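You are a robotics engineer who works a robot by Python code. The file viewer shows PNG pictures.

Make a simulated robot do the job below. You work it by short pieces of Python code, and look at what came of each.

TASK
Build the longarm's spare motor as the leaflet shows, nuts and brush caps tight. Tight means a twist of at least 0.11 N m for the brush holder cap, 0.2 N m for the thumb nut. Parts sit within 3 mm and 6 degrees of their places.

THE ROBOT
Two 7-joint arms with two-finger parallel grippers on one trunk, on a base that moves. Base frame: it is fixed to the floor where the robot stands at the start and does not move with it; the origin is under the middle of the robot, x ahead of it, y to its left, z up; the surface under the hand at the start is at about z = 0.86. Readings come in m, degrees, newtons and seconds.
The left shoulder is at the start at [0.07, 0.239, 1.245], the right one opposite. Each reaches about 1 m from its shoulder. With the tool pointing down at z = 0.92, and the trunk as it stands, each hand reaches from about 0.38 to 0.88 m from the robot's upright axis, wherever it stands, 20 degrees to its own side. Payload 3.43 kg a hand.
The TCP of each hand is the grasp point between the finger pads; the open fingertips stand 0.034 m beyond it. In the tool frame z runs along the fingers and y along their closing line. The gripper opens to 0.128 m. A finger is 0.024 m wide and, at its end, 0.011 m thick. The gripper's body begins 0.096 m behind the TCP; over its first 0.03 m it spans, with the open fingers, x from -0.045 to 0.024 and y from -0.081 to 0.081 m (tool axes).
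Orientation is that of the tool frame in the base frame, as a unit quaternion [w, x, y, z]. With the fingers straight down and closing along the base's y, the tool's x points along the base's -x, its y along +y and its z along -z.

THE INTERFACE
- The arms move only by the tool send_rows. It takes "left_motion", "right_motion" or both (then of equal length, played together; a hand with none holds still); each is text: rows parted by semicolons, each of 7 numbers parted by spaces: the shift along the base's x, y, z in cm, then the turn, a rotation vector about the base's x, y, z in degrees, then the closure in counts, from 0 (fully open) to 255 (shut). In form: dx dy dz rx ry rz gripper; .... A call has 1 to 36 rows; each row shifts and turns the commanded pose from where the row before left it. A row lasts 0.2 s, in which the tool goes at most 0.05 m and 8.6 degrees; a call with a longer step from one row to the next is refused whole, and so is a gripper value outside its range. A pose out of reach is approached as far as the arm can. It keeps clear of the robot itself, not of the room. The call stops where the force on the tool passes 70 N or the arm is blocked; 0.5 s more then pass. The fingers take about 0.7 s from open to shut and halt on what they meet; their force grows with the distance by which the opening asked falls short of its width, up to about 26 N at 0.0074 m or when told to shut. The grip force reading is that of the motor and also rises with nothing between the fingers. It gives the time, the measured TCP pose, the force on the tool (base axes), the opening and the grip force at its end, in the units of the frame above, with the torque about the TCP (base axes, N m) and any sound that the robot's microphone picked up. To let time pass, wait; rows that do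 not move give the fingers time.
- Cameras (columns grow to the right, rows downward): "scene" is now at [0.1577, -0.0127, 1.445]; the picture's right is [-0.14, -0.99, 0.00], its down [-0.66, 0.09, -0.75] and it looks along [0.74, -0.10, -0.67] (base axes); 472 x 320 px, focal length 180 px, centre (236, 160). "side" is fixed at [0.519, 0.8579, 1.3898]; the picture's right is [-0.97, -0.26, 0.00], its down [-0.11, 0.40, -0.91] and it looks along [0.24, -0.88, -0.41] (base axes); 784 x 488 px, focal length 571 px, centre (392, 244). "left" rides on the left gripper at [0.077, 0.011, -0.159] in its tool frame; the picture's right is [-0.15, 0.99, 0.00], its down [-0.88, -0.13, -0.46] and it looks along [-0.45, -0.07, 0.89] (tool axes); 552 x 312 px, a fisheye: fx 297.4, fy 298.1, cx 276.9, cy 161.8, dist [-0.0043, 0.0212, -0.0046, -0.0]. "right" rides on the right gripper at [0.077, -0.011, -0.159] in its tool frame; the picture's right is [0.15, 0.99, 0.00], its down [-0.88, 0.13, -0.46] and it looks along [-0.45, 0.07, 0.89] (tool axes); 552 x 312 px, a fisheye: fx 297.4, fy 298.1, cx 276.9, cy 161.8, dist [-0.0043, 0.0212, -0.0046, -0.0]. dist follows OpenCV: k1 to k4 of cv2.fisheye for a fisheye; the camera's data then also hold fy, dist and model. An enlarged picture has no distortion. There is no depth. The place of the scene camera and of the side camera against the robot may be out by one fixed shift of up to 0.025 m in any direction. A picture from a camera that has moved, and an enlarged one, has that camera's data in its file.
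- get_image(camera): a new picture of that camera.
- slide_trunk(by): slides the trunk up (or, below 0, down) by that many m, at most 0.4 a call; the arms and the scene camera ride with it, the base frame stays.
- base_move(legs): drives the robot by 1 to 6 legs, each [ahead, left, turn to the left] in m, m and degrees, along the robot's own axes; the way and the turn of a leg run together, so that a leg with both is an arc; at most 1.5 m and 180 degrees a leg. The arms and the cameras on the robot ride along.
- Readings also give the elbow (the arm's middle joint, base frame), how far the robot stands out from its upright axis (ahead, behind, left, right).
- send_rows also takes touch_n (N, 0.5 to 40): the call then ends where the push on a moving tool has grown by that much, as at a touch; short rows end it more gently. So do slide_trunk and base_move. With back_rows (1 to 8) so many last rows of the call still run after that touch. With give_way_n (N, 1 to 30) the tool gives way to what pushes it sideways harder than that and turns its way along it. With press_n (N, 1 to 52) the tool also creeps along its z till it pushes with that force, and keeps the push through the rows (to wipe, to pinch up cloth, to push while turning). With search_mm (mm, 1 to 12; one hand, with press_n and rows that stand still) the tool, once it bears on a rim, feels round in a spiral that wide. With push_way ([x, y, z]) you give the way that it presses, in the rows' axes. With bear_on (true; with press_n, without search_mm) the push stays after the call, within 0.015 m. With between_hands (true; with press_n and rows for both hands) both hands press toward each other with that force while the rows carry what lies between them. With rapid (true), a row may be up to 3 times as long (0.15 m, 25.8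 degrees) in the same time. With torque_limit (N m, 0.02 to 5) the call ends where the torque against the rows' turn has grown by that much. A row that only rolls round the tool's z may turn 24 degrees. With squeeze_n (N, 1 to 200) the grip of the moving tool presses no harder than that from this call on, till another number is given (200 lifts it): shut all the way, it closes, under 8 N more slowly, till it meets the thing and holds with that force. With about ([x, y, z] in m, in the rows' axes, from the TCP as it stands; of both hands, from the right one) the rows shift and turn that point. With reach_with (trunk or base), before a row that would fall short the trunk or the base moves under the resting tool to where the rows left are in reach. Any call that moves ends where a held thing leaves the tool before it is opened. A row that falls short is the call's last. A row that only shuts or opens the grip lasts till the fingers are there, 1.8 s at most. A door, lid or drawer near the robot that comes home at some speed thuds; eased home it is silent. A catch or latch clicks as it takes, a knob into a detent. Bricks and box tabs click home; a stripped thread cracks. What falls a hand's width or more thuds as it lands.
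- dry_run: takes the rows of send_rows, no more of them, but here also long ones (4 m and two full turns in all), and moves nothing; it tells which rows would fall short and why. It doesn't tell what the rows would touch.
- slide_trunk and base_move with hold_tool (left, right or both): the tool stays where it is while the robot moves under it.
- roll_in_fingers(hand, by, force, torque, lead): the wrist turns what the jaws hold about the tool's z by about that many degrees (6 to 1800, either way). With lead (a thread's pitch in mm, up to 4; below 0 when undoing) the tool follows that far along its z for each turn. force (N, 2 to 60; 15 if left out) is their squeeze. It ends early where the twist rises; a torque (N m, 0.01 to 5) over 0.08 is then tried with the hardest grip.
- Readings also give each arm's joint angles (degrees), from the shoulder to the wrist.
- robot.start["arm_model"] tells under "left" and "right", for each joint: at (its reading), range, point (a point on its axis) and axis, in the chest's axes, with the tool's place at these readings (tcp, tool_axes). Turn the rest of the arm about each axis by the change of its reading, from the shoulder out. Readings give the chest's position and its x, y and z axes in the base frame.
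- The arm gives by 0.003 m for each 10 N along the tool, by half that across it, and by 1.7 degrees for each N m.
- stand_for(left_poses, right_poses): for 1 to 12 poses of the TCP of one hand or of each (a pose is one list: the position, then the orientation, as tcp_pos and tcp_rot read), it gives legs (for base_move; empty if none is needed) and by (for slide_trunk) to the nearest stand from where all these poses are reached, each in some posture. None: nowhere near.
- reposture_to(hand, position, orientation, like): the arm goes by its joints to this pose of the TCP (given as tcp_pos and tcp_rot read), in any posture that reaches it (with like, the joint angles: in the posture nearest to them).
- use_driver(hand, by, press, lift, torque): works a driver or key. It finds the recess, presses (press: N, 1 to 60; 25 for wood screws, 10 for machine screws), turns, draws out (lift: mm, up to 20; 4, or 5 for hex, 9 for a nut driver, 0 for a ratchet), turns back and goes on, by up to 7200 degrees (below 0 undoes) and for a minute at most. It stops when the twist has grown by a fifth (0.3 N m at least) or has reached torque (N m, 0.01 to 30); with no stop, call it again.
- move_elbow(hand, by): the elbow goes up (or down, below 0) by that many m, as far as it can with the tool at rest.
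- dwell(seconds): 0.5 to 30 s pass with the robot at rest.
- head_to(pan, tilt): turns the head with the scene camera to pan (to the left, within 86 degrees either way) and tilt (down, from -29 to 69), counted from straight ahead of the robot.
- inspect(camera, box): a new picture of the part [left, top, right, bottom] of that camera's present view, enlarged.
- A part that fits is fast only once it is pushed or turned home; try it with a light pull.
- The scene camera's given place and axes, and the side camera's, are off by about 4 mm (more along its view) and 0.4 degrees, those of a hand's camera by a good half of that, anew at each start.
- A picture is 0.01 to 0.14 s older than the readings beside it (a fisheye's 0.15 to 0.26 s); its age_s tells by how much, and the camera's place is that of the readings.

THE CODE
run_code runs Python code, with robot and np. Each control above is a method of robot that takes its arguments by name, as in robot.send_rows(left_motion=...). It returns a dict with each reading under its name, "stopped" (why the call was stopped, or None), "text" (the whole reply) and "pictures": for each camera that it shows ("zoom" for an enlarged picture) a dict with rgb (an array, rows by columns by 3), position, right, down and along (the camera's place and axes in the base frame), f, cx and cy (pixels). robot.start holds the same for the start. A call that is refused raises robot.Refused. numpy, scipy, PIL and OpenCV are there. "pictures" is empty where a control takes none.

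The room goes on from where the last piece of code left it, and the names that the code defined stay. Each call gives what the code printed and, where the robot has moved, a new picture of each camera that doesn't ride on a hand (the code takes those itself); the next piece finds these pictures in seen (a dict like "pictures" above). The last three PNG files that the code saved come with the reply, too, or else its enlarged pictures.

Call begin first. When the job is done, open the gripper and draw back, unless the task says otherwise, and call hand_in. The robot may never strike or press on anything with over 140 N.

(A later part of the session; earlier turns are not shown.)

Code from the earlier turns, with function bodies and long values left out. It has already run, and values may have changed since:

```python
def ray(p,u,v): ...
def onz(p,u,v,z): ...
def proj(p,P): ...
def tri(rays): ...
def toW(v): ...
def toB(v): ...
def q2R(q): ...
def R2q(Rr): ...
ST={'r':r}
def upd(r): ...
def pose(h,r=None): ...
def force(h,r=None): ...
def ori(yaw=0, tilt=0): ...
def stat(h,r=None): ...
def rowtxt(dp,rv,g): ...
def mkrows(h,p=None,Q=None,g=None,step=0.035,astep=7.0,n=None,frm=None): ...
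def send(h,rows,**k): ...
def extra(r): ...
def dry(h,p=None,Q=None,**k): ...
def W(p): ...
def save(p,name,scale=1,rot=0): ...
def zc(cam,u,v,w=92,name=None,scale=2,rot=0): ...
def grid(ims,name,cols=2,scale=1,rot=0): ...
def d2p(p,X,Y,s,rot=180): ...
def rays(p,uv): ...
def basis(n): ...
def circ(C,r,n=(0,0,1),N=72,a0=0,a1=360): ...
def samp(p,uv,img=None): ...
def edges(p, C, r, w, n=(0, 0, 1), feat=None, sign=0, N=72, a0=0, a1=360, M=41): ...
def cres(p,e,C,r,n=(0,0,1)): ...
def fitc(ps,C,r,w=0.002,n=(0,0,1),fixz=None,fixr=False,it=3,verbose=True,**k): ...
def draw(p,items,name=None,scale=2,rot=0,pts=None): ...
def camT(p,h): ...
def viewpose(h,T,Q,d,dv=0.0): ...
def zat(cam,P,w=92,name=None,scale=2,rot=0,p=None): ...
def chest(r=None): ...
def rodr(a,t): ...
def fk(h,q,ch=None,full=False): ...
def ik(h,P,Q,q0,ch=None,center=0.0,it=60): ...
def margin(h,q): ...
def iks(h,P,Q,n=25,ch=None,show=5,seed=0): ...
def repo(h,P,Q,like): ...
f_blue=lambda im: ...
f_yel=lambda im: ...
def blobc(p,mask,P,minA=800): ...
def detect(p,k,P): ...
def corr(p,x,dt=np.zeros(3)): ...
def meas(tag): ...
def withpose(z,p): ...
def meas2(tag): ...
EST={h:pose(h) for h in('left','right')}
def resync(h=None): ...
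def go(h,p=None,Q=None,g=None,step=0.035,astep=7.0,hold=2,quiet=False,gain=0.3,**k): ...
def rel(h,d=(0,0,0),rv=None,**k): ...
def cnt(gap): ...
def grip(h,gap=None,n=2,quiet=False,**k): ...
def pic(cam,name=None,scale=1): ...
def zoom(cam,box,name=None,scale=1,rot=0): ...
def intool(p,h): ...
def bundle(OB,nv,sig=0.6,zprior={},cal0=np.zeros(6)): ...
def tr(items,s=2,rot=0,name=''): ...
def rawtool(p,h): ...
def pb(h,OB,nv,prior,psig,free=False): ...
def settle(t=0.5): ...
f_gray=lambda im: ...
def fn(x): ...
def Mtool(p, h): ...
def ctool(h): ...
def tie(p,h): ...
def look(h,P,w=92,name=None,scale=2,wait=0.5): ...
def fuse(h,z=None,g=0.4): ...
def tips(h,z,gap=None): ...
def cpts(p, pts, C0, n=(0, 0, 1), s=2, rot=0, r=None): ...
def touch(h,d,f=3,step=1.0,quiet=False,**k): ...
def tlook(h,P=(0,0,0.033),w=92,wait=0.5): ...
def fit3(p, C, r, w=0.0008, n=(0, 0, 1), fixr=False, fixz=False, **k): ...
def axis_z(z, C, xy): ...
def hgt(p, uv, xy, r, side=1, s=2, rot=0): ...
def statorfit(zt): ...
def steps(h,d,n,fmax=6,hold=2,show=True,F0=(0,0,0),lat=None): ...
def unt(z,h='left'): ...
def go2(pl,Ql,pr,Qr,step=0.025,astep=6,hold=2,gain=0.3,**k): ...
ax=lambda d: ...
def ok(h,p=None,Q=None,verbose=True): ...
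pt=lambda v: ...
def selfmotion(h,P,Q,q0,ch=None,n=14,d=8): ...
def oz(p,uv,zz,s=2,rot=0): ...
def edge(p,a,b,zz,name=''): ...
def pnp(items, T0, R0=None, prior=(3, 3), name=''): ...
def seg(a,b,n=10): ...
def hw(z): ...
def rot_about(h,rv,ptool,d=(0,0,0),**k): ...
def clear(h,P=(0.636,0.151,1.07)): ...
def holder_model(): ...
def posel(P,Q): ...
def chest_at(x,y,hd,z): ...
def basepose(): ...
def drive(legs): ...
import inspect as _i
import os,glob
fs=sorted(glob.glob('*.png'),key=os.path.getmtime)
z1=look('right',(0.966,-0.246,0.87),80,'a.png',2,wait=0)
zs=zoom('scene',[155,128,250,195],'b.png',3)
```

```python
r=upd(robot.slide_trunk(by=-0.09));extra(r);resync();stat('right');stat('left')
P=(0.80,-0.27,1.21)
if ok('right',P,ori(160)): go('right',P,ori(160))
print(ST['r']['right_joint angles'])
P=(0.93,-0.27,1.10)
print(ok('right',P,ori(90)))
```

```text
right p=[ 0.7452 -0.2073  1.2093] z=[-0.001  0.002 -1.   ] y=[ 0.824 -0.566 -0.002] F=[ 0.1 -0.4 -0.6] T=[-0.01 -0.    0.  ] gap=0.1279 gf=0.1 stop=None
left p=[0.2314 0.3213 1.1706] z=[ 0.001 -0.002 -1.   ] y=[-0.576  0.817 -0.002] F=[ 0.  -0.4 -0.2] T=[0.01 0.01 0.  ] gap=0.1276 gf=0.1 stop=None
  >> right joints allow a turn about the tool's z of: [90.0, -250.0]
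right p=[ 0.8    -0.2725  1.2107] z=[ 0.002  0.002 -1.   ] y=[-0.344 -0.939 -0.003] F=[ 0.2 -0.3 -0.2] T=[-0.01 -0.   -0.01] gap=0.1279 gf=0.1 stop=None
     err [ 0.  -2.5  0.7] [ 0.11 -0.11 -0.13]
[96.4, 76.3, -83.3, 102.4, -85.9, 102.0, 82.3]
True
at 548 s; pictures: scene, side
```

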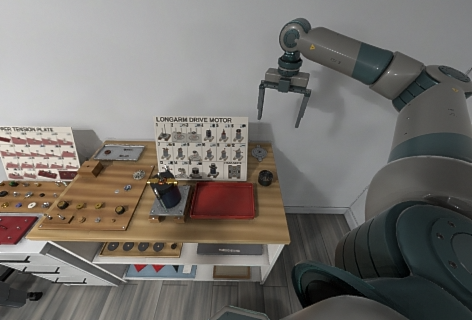

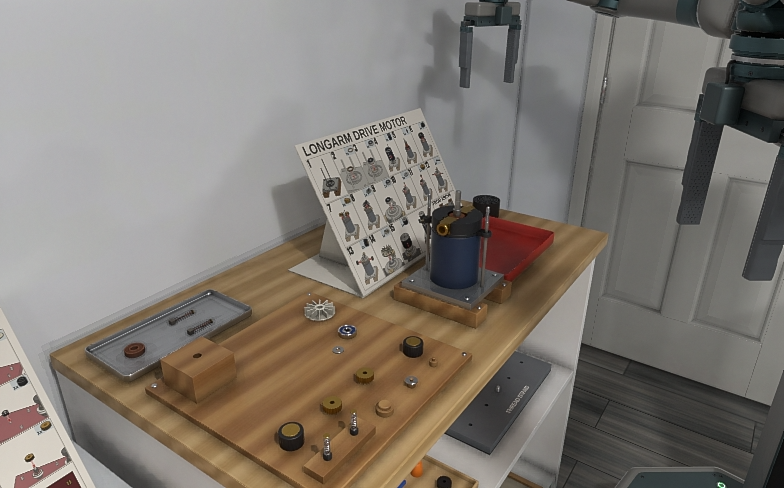

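```python
P=(0.88,-0.28,1.17)
if ok('right',P,ori(90)): go('right',P,ori(90))
print(ST['r']['right_joint angles'])
zA=look('right',(0.966,-0.246,0.87),110,'a.png')
P=(0.96,-0.26,1.0)
if ok('right',P,ori(90)): go('right',P,ori(90),step=0.025,touch_n=8) if False else go('right',P,ori(90),step=0.02)
print(ST['r']['right_joint angles'])
zB=look('right',(0.966,-0.246,0.87),150,'b.png')
```

```text
>> right joints allow a turn about the tool's z of: [30.0, -310.0]
right p=[ 0.8811 -0.2799  1.1705] z=[-0.003  0.002 -1.   ] y=[-1.     0.004  0.003] F=[ 0.5  0.1 -0.3] T=[ 0.01 -0.01 -0.02] gap=0.1279 gf=0.0 stop=None
     err [1.1 0.1 0.5] [ 0.13  0.19 -0.2 ]
[93.1, 71.0, -85.1, 85.1, -89.6, 97.9, 140.0]
  >> right joints allow a turn about the tool's z of: [40.0, -290.0]
right p=[ 0.9591 -0.2597  1.0016] z=[-0.003  0.002 -1.   ] y=[-1.     0.001  0.003] F=[ 0.4 -0.1 -0.3] T=[ 0.01 -0.03  0.02] gap=0.1279 gf=0.1 stop=None
     err [-0.9  0.3  1.6] [ 0.13  0.19 -0.04]
[77.7, 58.7, -86.9, 60.2, -91.8, 80.3, 127.1]
at 555 s; pictures: scene, side, a.png, b.png
```

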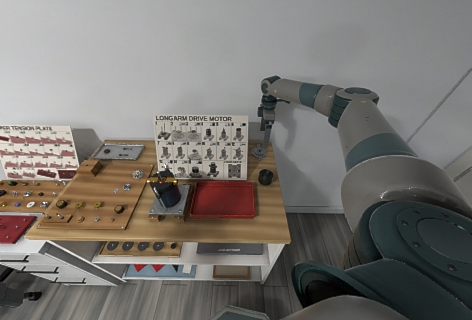

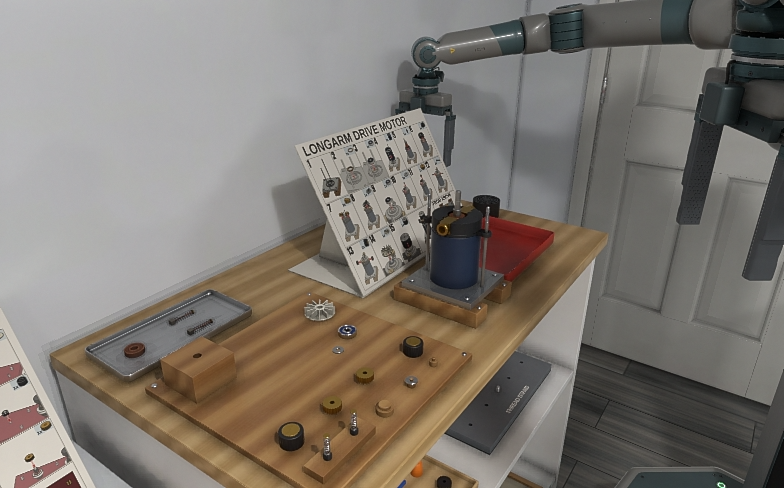

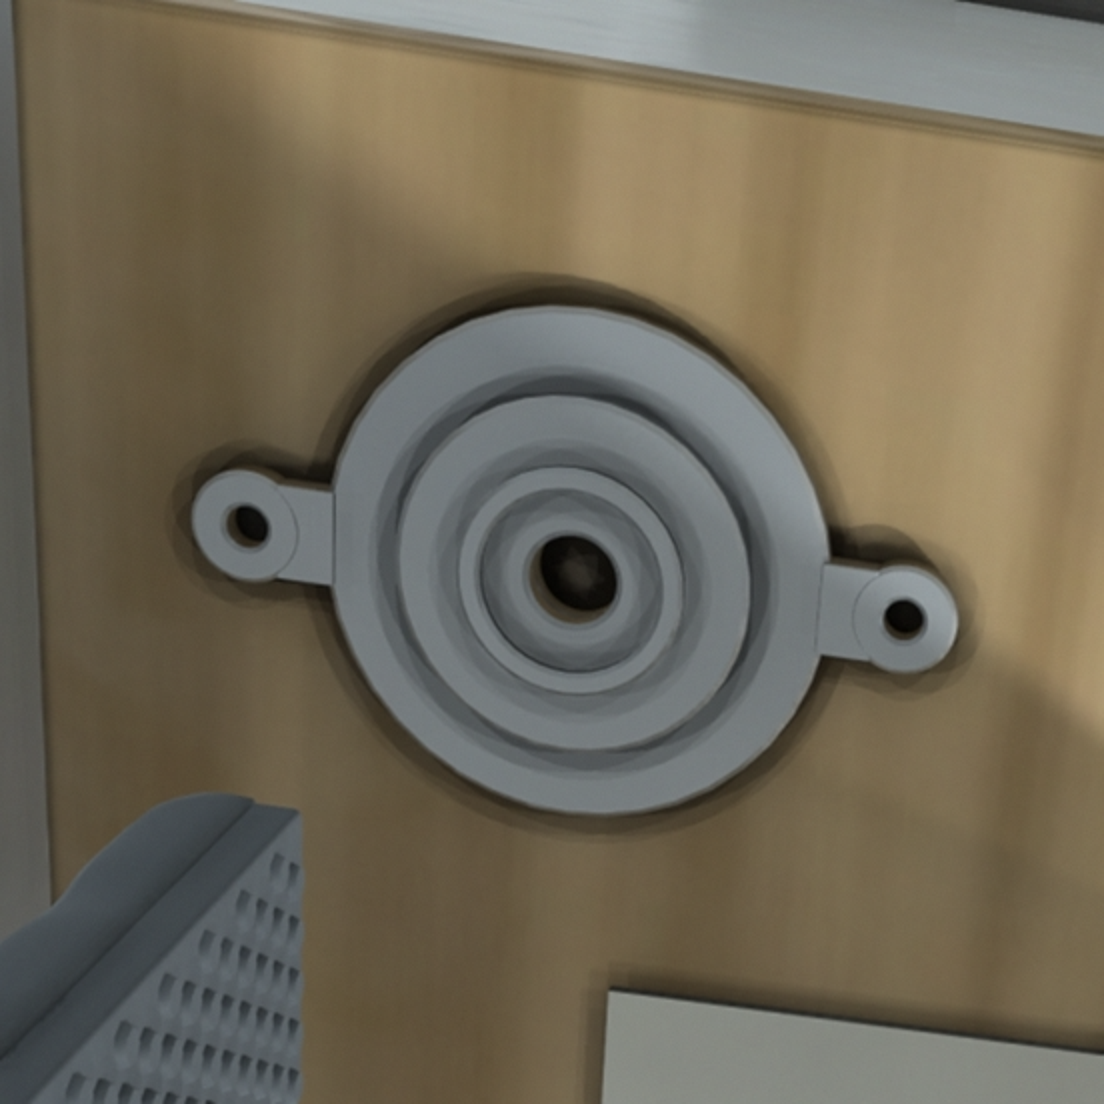

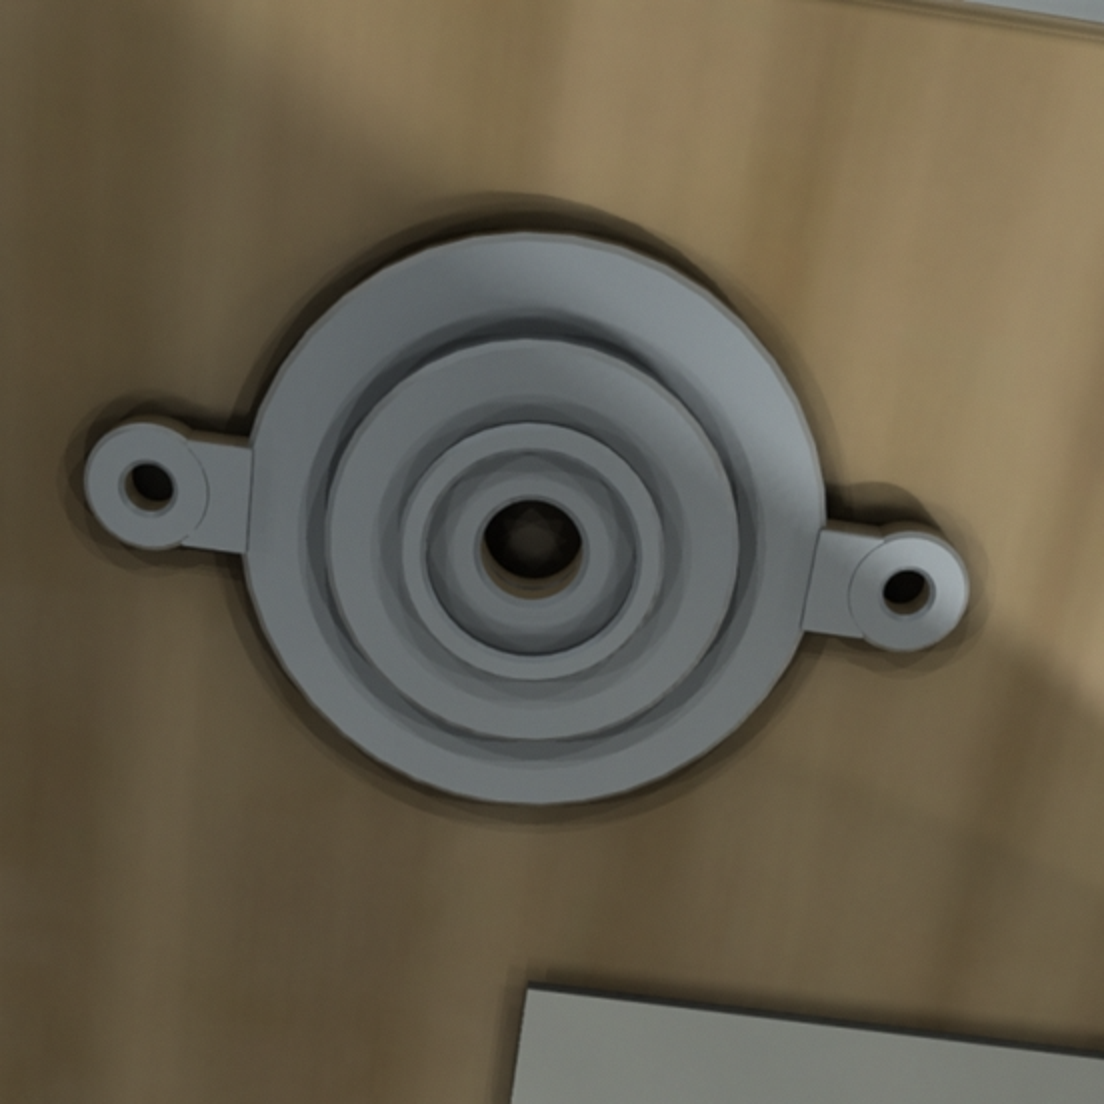

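```python
P=(0.96,-0.33,0.93)
if ok('right',P,ori(90,35)): go('right',P,ori(90,35),step=0.02)
zC=look('right',(0.966,-0.246,0.87),170,'c.png')
e1=tr([(zA,(247,524)),(zB,(146,486))],name='ear far');e2=tr([(zA,(905,619)),(zB,(909,592))],name='ear near')
print(np.linalg.norm(e1-e2),(e1+e2)/2,np.degrees(np.arctan2(*(e1-e2)[1::-1])))
```

```text
>> right joints allow a turn about the tool's z of: [90.0, -260.0]
right p=[ 0.9625 -0.3314  0.9274] z=[-0.001  0.574 -0.819] y=[-1.    -0.001  0.001] F=[0.3 0.1 0.2] T=[-0.01  0.01 -0.02] gap=0.1279 gf=0.0 stop=None
     err [ 2.5 -1.4 -2.6] [0.01 0.06 0.03]
ear far [1028.5 -249.1  862.4] [0.35 0.35]
ear near [ 912.9 -249.8  865.1] [0.48 0.48]
0.115553836026456 [ 0.9707 -0.2494  0.8638] 0.3752960309288555
at 557 s; pictures: scene, side, c.png
```

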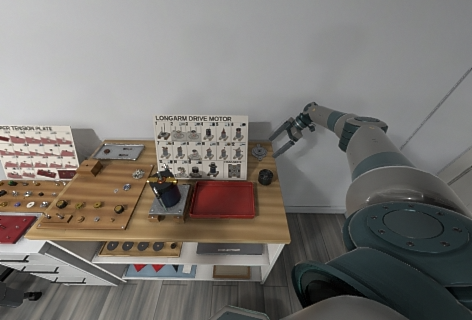

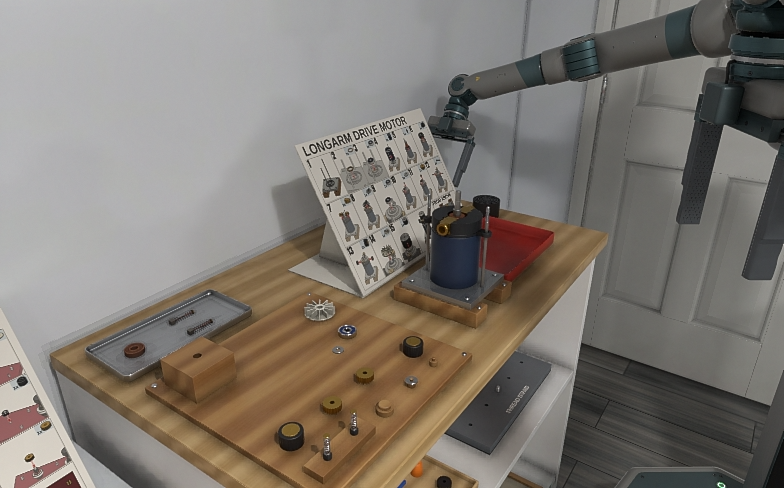

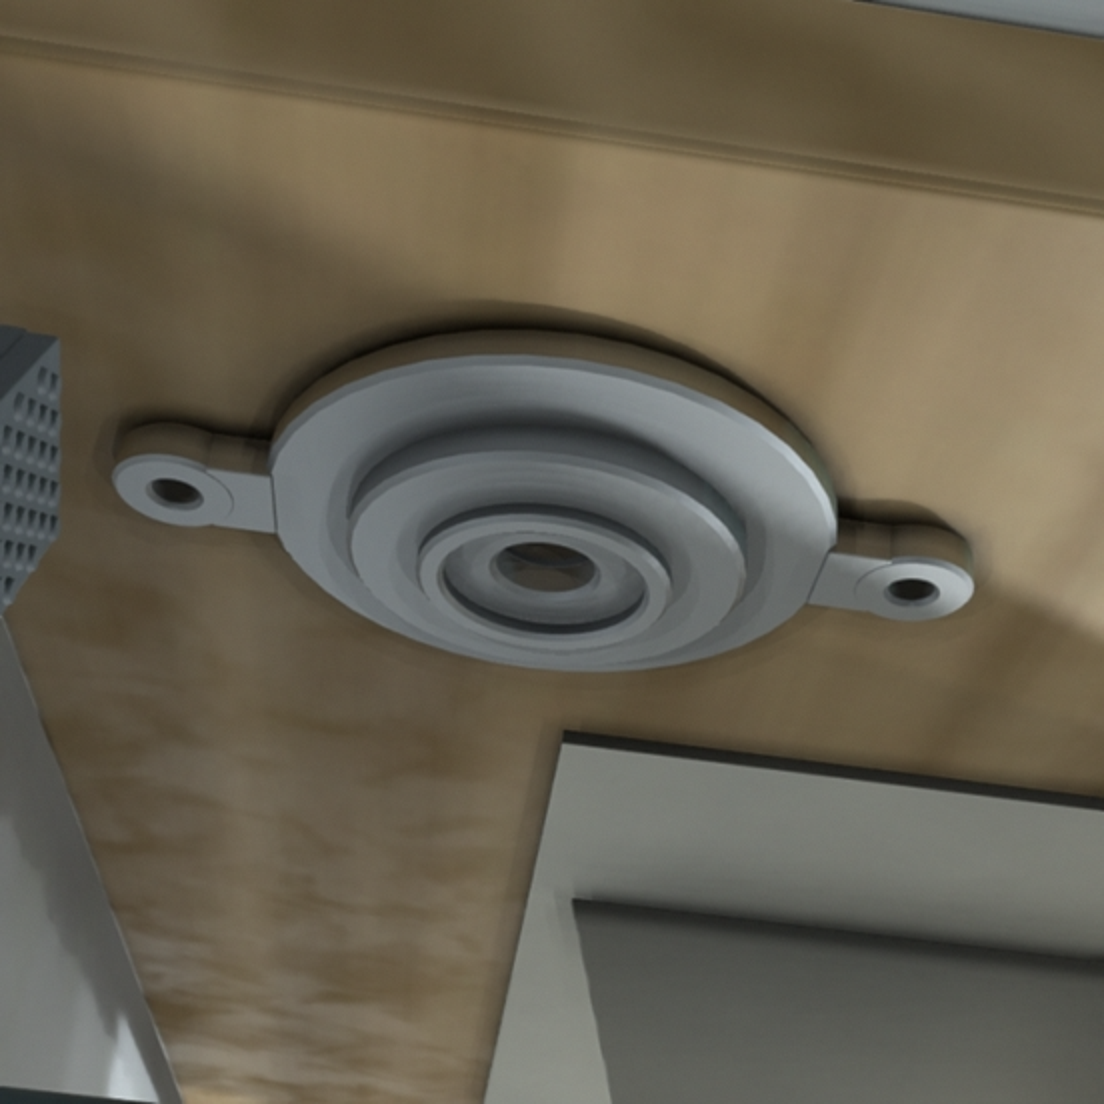

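```python
e1=tr([(zA,(247,524)),(zB,(146,486)),(zC,(173,491))],name='ear far');e2=tr([(zA,(905,619)),(zB,(909,592)),(zC,(914,590))],name='ear near')
print(np.linalg.norm(e1-e2),(e1+e2)/2,np.degrees(np.arctan2(*(e1-e2)[1::-1])))
c=(e1+e2)/2
for z in (0.868,0.870,0.872,0.874):
    print(z)
    cpts(zB,[(328,540),(530,338),(739,545),(535,738),(385,400),(680,400)],z)
    cpts(zC,[(351,535),(545,451),(744,570),(560,648),(420,470),(680,490)],z)
print('ring')
for z in (0.872,0.874,0.876):
    cpts(zB,[(402,550),(531,422),(662,550),(533,679)],z)
    cpts(zC,[(419,568),(540,516),(671,590),(550,647)],z)
print('flange bottom/top',hgt(zC,(530,329),c,0.044,-1),hgt(zC,(530,355),c,0.044,-1))
print('step bottom/top',hgt(zC,(535,425),c,0.030,-1),hgt(zC,(535,450),c,0.030,-1))
```

```text
ear far [1026.5 -250.7  868.8] [0.55 0.82 0.9 ]
ear near [ 912.7 -250.8  868.7] [0.68 0.98 1.06]
0.11376905420039533 [ 0.9696 -0.2508  0.8688] 0.053718572940820816
0.868
pts circle [ 969.91 -249.96  868.  ] dia 60.78 res [ 0.1   0.07 -0.01 -0.02 -0.14  0.01]
pts circle [ 968.09 -244.34  868.  ] dia 59.08 res [ 1.3  -0.33  0.91 -0.95 -0.9  -0.11]
0.87
pts circle [ 969.93 -250.57  870.  ] dia 60.36 res [ 0.09  0.07 -0.01 -0.02 -0.14  0.01]
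pts circle [ 968.17 -247.62  870.  ] dia 58.28 res [ 1.29 -0.33  0.9  -0.94 -0.88 -0.1 ]
0.872
pts circle [ 969.96 -251.18  872.  ] dia 59.95 res [ 0.09  0.06 -0.01 -0.02 -0.14  0.01]
pts circle [ 968.25 -250.91  872.  ] dia 57.47 res [ 1.27 -0.33  0.89 -0.93 -0.87 -0.1 ]
0.874
pts circle [ 969.98 -251.78  874.  ] dia 59.53 res [ 0.09  0.06 -0.01 -0.02 -0.14  0.01]
pts circle [ 968.33 -254.2   874.  ] dia 56.66 res [ 1.25 -0.32  0.87 -0.91 -0.86 -0.1 ]
ring
pts circle [ 970.11 -250.12  872.  ] dia 38.39 res [-0.17  0.17 -0.17  0.16]
pts circle [ 968.14 -242.94  872.  ] dia 39.44 res [-0.06  0.06 -0.06  0.05]
pts circle [ 970.13 -250.73  874.  ] dia 38.12 res [-0.17  0.17 -0.17  0.16]
pts circle [ 968.22 -246.34  874.  ] dia 38.89 res [-0.06  0.06 -0.06  0.05]
pts circle [ 970.15 -251.34  876.  ] dia 37.85 res [-0.16  0.17 -0.16  0.16]
pts circle [ 968.3  -249.74  876.  ] dia 38.33 res [-0.05  0.06 -0.05  0.05]
flange bottom/top 863.52 867.81
step bottom/top 868.92 873.08
at 557 s; pictures: none, as the robot has not moved
```

```python
P=(0.9697,-0.262,0.96)
if ok('right',P,ori(90)): go('right',P,ori(90),step=0.02,g=cnt(0.070))
P=(0.9697,-0.251,0.916)
if ok('right',P,ori(90)): go('right',P,ori(90),step=0.01)
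z=look('right',(0.9697,-0.251,0.872),230)
C,r_,_=fitc(z,(0.9697,-0.251,0.8765),0.019,0.001,fixr=False)
draw(z,[circ(C,r_),*tips('right',z),circ((0.9697,-0.251,0.8725),0.030)],'a.png');
```

```text
>> right joints allow a turn about the tool's z of: [50.0, -290.0]
right p=[ 0.9688 -0.2624  0.9601] z=[-0.001 -0.004 -1.   ] y=[-1.    -0.001  0.001] F=[0.  0.1 0.1] T=[ 0.01 -0.01 -0.02] gap=0.0719 gf=0.0 stop=None
     err [-0.9 -0.4  0.1] [-0.25  0.04  0.05]
  >> right joints allow a turn about the tool's z of: [50.0, -290.0]
right p=[ 0.9696 -0.2476  0.9175] z=[-0.003 -0.005 -1.   ] y=[-1.    -0.001  0.003] F=[-0.4  0.  -0.1] T=[-0.01  0.02  0.02] gap=0.0701 gf=0.0 stop=None
     err [-0.1  3.4  1.5] [-0.28  0.2   0.05]
circle [ 0.9702 -0.2516  0.8765] dia 37.8 mad 0.104 n 76
at 561 s; pictures: scene, side, a.png
```

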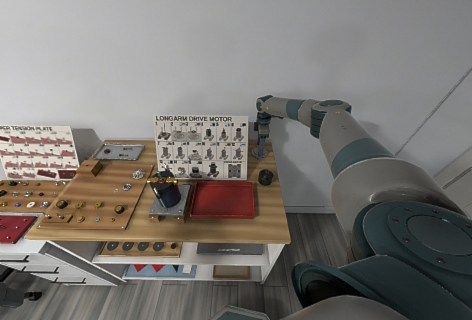

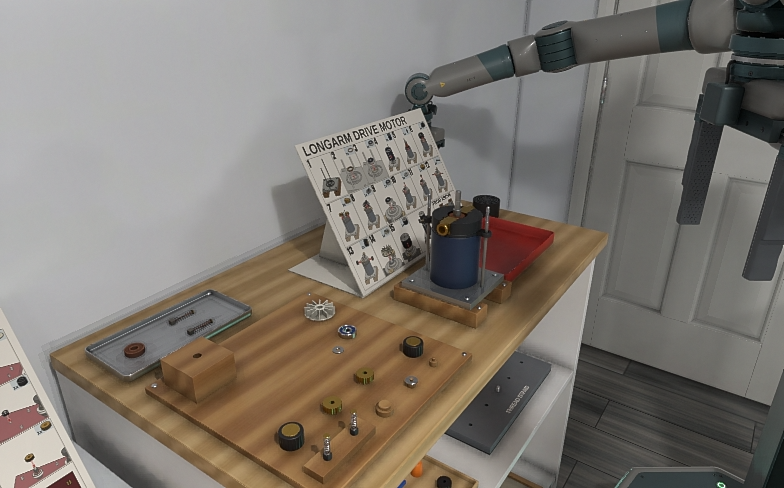

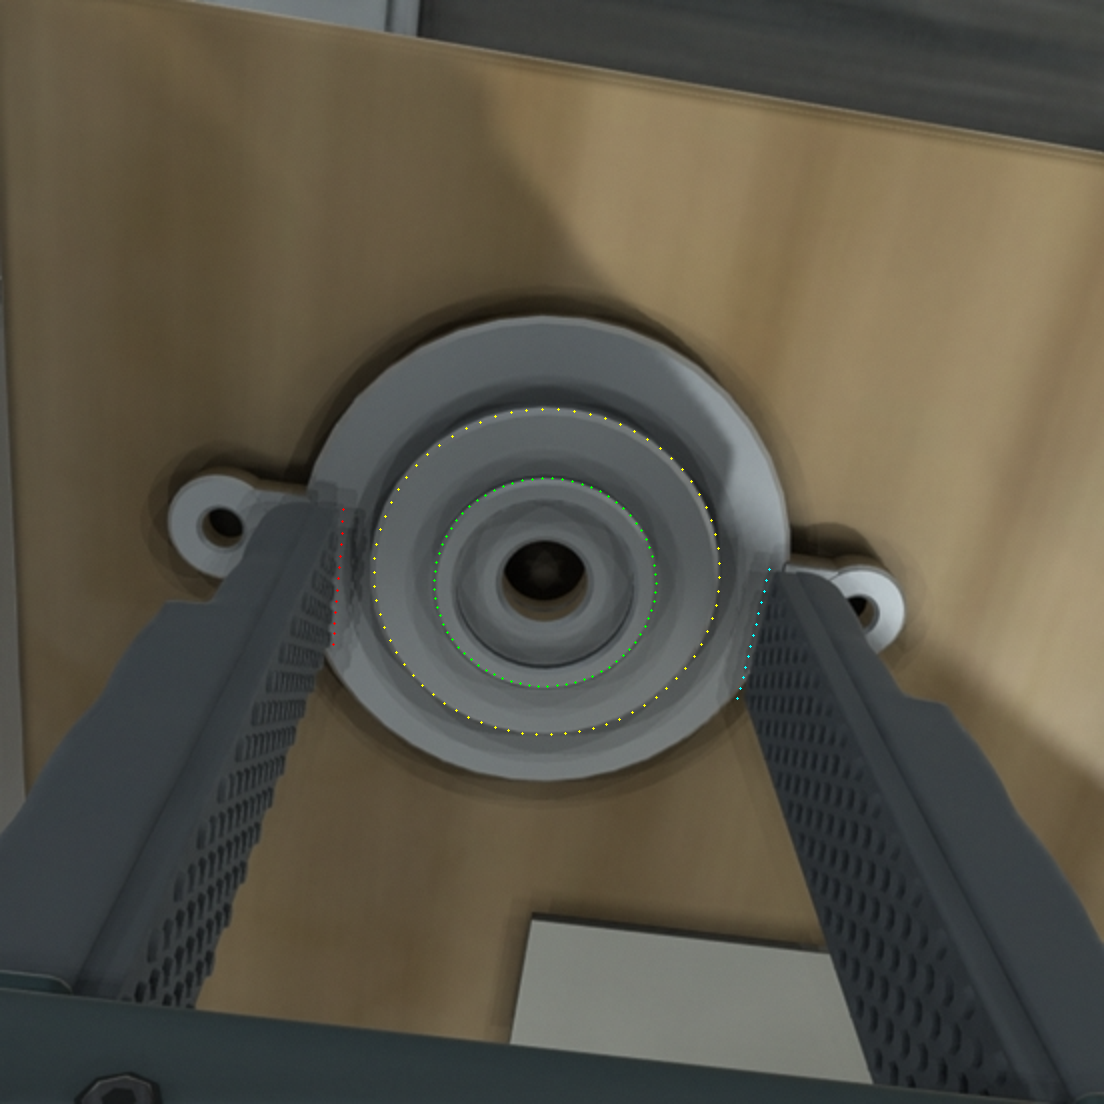

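```python
go('right',(0.970,-0.2514,0.909),ori(90),step=0.005)
touch('right',(0,0,-12),f=2.5,step=0.7)
z=look('right',(0.9697,-0.251,0.872),230);stat('right');print(EST['right'][0],z['tcp_pic'])
zt=tlook('right',(0,0,0.03),230,wait=0)
C,r_,_=fitc(zt,(0,0,0.026),0.019,0.0015,fixr=True)
draw(zt,[circ(C,r_),*tips('right',zt)],'a.png');
```

```text
>> right joints allow a turn about the tool's z of: [50.0, -290.0]
right p=[ 0.969  -0.2499  0.9091] z=[-0.003 -0.005 -1.   ] y=[-1.    -0.001  0.003] F=[ 0.   0.1 -0.5] T=[-0.01  0.01 -0.01] gap=0.0701 gf=0.1 stop=None
     err [-1.   1.5  0.1] [-0.28  0.2   0.05]
  touch: stopped in row 15 (right hand): the force on the tool change 
right p=[ 0.9708 -0.2497  0.9014] z=[-0.001 -0.004 -1.   ] y=[-1.    -0.001  0.001] F=[-1.4 -0.7  2.3] T=[-0.01 -0.06 -0.04] gap=0.0699 gf=0.2 stop=stopped in row 15 (right hand): the force on the tool changed by as much as was asked; the commanded pose now lies on the row's line, as far along as the tool got
right p=[ 0.971  -0.2498  0.9014] z=[-0.005  0.003 -1.   ] y=[-1.    -0.001  0.005] F=[-0.8 -0.4  1.4] T=[ 0.01 -0.07 -0.01] gap=0.0699 gf=0.1 stop=None
[ 0.9697 -0.2509  0.9014] [ 0.9708 -0.2509  0.8987]
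circle [-0.001   0.      0.0244] dia 38.0 mad 0.079 n 76
at 566 s; pictures: scene, side, a.png
```

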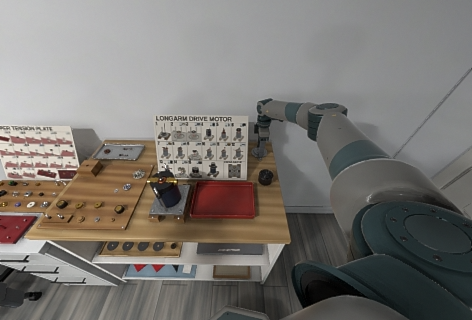

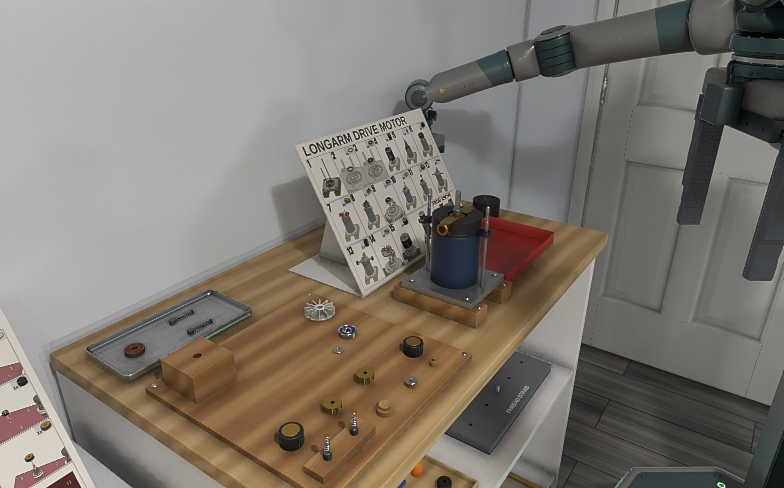

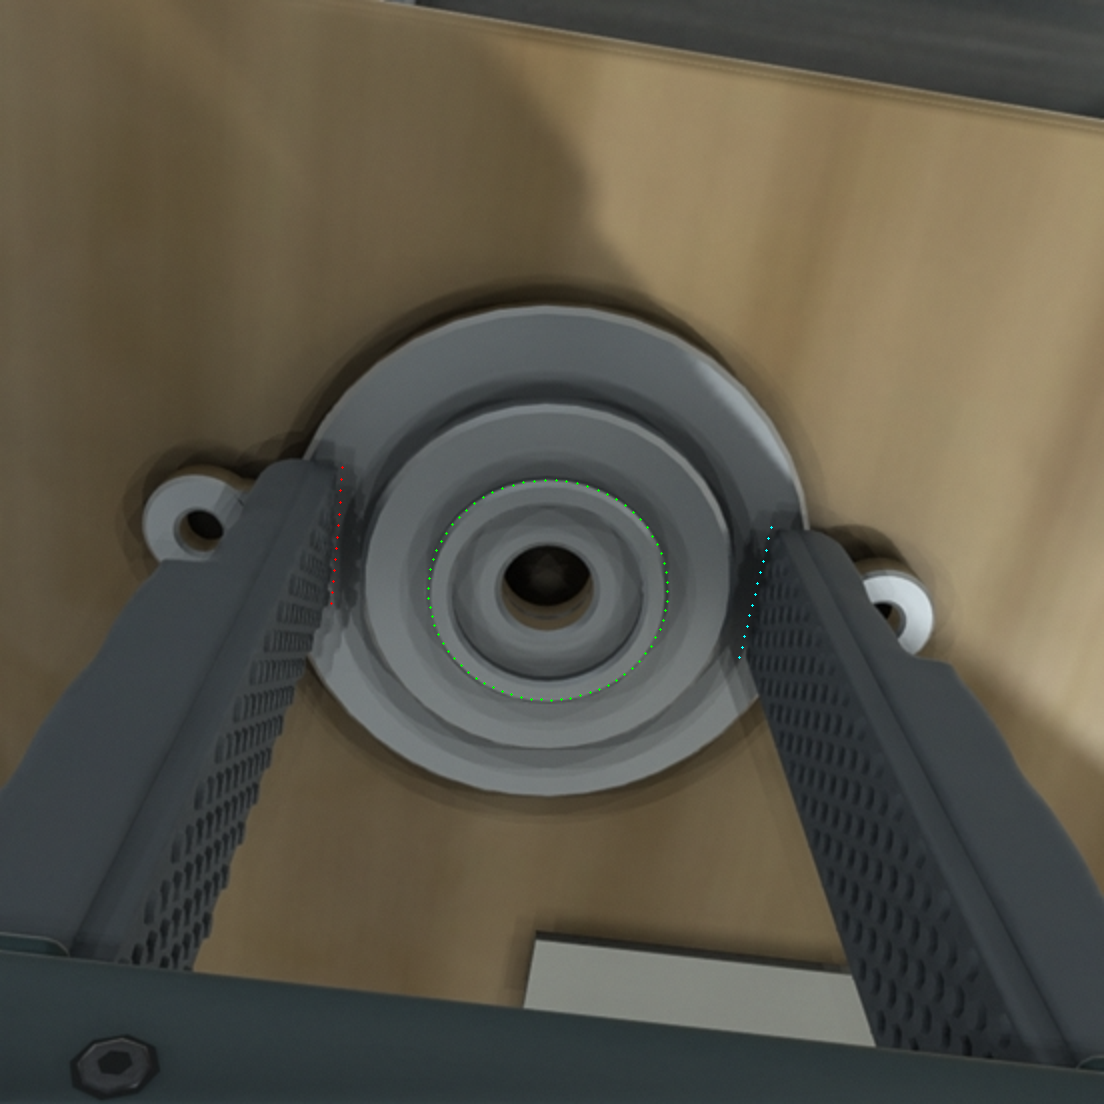

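```python
rel('right',(0,0,0.4),quiet=True)
grip('right',None,n=7,squeeze_n=22)
zt0=tlook('right',(0,0,0.03),230)
fit3(zt0,(-0.001,0,0.0244),0.019,fixr=True)
rel('right',(0,0,10),step=0.002)
zt=tlook('right',(0,0,0.03),230)
C,r_,n_=fit3(zt,(-0.001,0,0.0244),0.019,fixr=True);stat('right')
draw(zt,[circ(C,r_,n_),*tips('right',zt)],'a.png');
```

```text
>> right joints allow a turn about the tool's z of: [50.0, -290.0]
right p=[ 0.9711 -0.2492  0.9016] z=[-0.005  0.003 -1.   ] y=[-1.    -0.001  0.005] F=[-0.5 -0.1  1.5] T=[ 0.02 -0.16  0.06] gap=0.0606 gf=20.5 stop=None
fit3 [-2.37  0.04 27.69] dia 38.0 n [-0.057 -0.004  0.998] mad 0.058
  >> right joints allow a turn about the tool's z of: [50.0, -290.0]
right p=[ 0.9694 -0.2516  0.912 ] z=[-0.007  0.005 -1.   ] y=[-1.    -0.001  0.007] F=[-0.1  0.3 -1.1] T=[-0.    0.04  0.02] gap=0.0606 gf=20.4 stop=None
     err [-0.3 -0.7  0.2] [0.35 0.32 0.03]
fit3 [-2.37  0.01 27.68] dia 38.0 n [-0.056 -0.001  0.998] mad 0.052
right p=[ 0.9695 -0.2516  0.9121] z=[-0.007  0.005 -1.   ] y=[-1.    -0.001  0.007] F=[-0.5  0.  -1.3] T=[-0.03 -0.    0.01] gap=0.0606 gf=20.2 stop=None
at 571 s; pictures: scene, side, a.png
```

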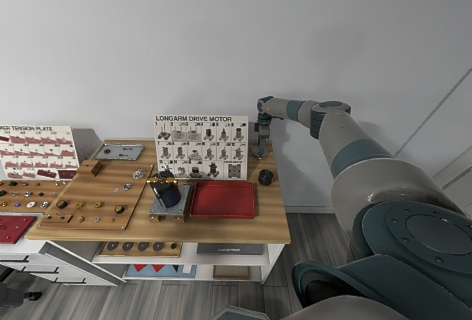

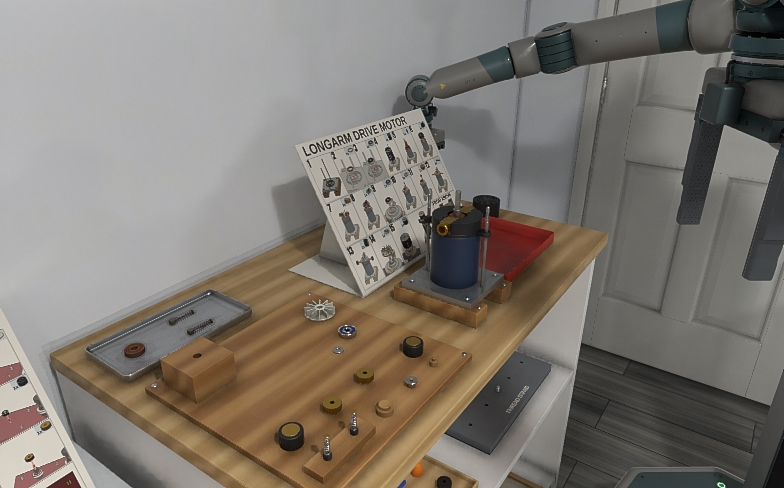

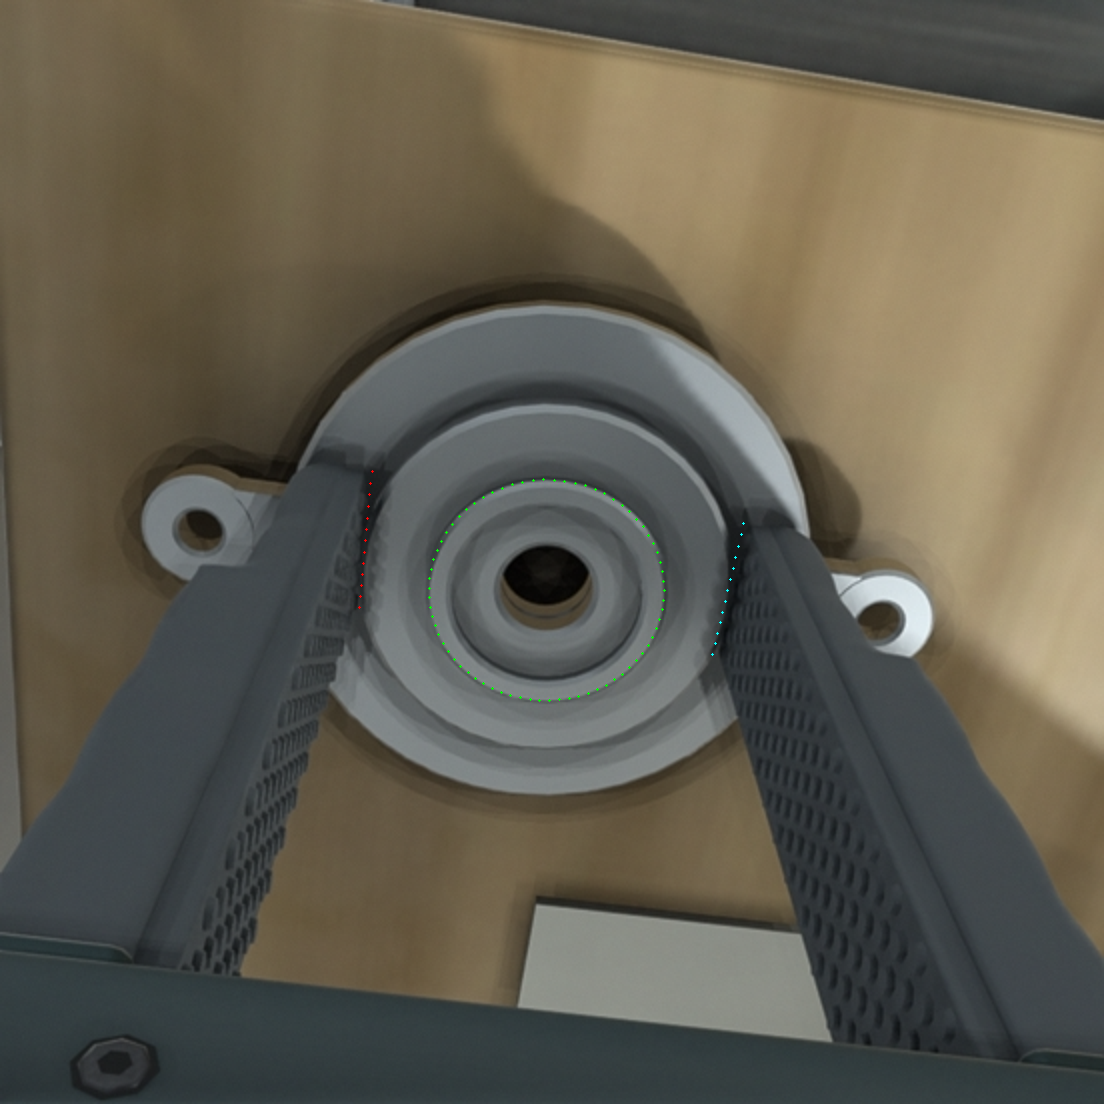

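```python
ZS0=zt
for P,Q in (((0.96,-0.265,1.0),ori(90)),((0.86,-0.29,1.15),ori(90)),((0.76,-0.25,1.19),ori(180)),((0.70,-0.15,1.19),ori(270))):
    if not ok('right',P,Q): break
    r=go('right',P,Q,step=0.02,astep=6)
    if r['stopped']: break
print(ST['r']['right_joint angles'],ST['r']['right_stands out'] if 'right_stands out' in ST['r'] else '')
zt=tlook('right',(0,0,0.03),230);save(zt,'a.png',2)
```

```text
>> right joints allow a turn about the tool's z of: [40.0, -290.0]
right p=[ 0.9597 -0.2657  1.0018] z=[-0.007  0.005 -1.   ] y=[-1.    -0.001  0.007] F=[-0.2 -0.1 -1.4] T=[-0.01 -0.01  0.01] gap=0.0606 gf=20.9 stop=None
     err [-0.3 -0.7  1.8] [0.26 0.38 0.05]
  >> right joints allow a turn about the tool's z of: [30.0, -310.0]
right p=[ 0.8591 -0.2892  1.1495] z=[-0.003  0.002 -1.   ] y=[-1.    -0.001  0.003] F=[-0.9 -0.2 -1.1] T=[-0.03 -0.04 -0.01] gap=0.0606 gf=19.9 stop=None
     err [-0.9  0.8 -0.5] [0.13 0.19 0.05]
  >> right joints allow a turn about the tool's z of: [100.0, -240.0]
right p=[ 0.7627 -0.2491  1.1884] z=[-0.     0.002 -1.   ] y=[ 0.001 -1.    -0.002] F=[ 0.1  0.1 -1.3] T=[ 0.01 -0.02 -0.03] gap=0.0606 gf=20.3 stop=None
     err [ 2.7  0.9 -1.6] [0.11 0.02 0.08]
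  >> right joints allow a turn about the tool's z of: [170.0, -170.0]
right p=[ 0.7015 -0.1509  1.1896] z=[-0.008 -0.001 -1.   ] y=[ 1.    -0.002 -0.008] F=[-0.  -0.4 -1.3] T=[ 0.03  0.01 -0.02] gap=0.0606 gf=20.5 stop=None
     err [ 1.5 -0.9 -0.4] [-0.08  0.48 -0.11]
[91.2, 65.6, -78.0, 117.4, -83.1, 101.4, -1.9]
at 584 s; pictures: scene, side, a.png
```

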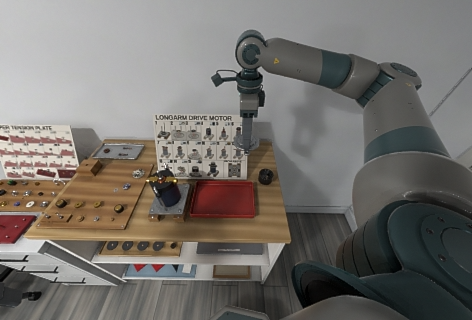

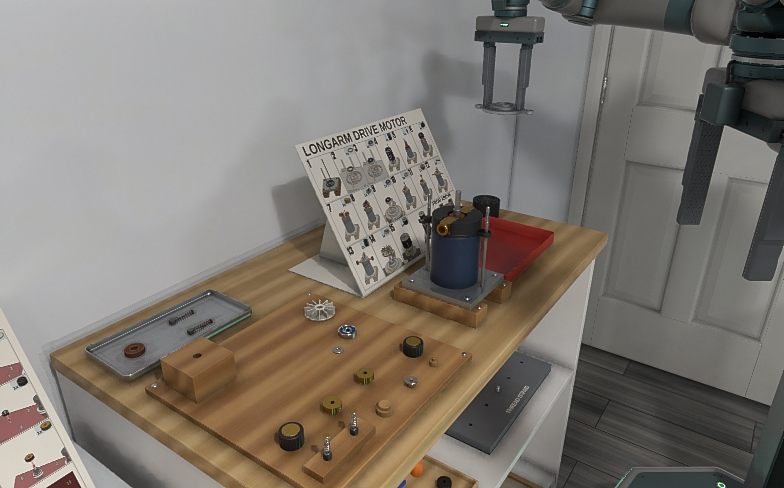

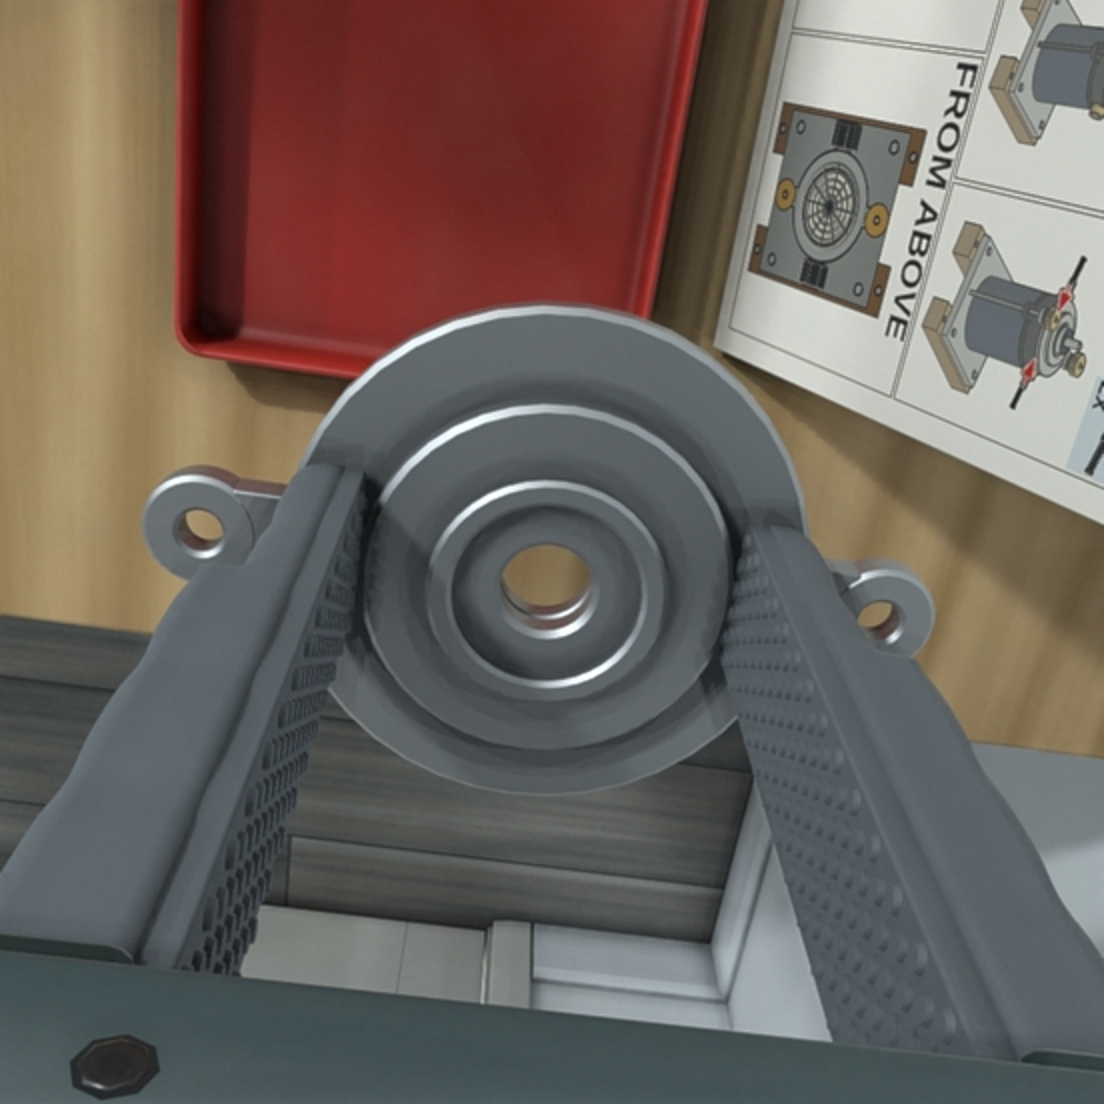

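```python
drive([[0,0,-35.4],[-0.002,0.339,0]])
r=upd(robot.head_to(pan=-20,tilt=45))
zt=tlook('right',(0,0,0.03),230)
print(np.abs(zt['rgb'].astype(float)-ZS0['rgb']).mean(), ST['r']['right_joint angles'],ST['r']['left_joint angles'],chest()[0])
save(zt,'a.png',2)
```

```text
base [ 0.071   0.1917 -0.2   ] None
left p=[0.4699 0.4697 1.1702] z=[-0.     0.002 -1.   ] y=[0.011 1.    0.002] F=[-0.8 -0.6  0.4] T=[ 0.05  0.02 -0.02] gap=0.1276 gf=0.0 stop=None
right p=[ 0.575  -0.1882  1.1867] z=[-0.008  0.007 -1.   ] y=[ 0.811 -0.585 -0.01 ] F=[-0.4 -0.6 -1. ] T=[ 0.03  0.01 -0.01] gap=0.0606 gf=20.6 stop=None
29.949892354547362 [91.2, 65.6, -78.0, 117.4, -83.2, 101.4, -1.9] [83.9, 61.2, -69.5, 140.5, 99.8, -101.8, 79.4] [0.0768 0.1893 1.3457]
at 590 s; pictures: scene, side, a.png
```

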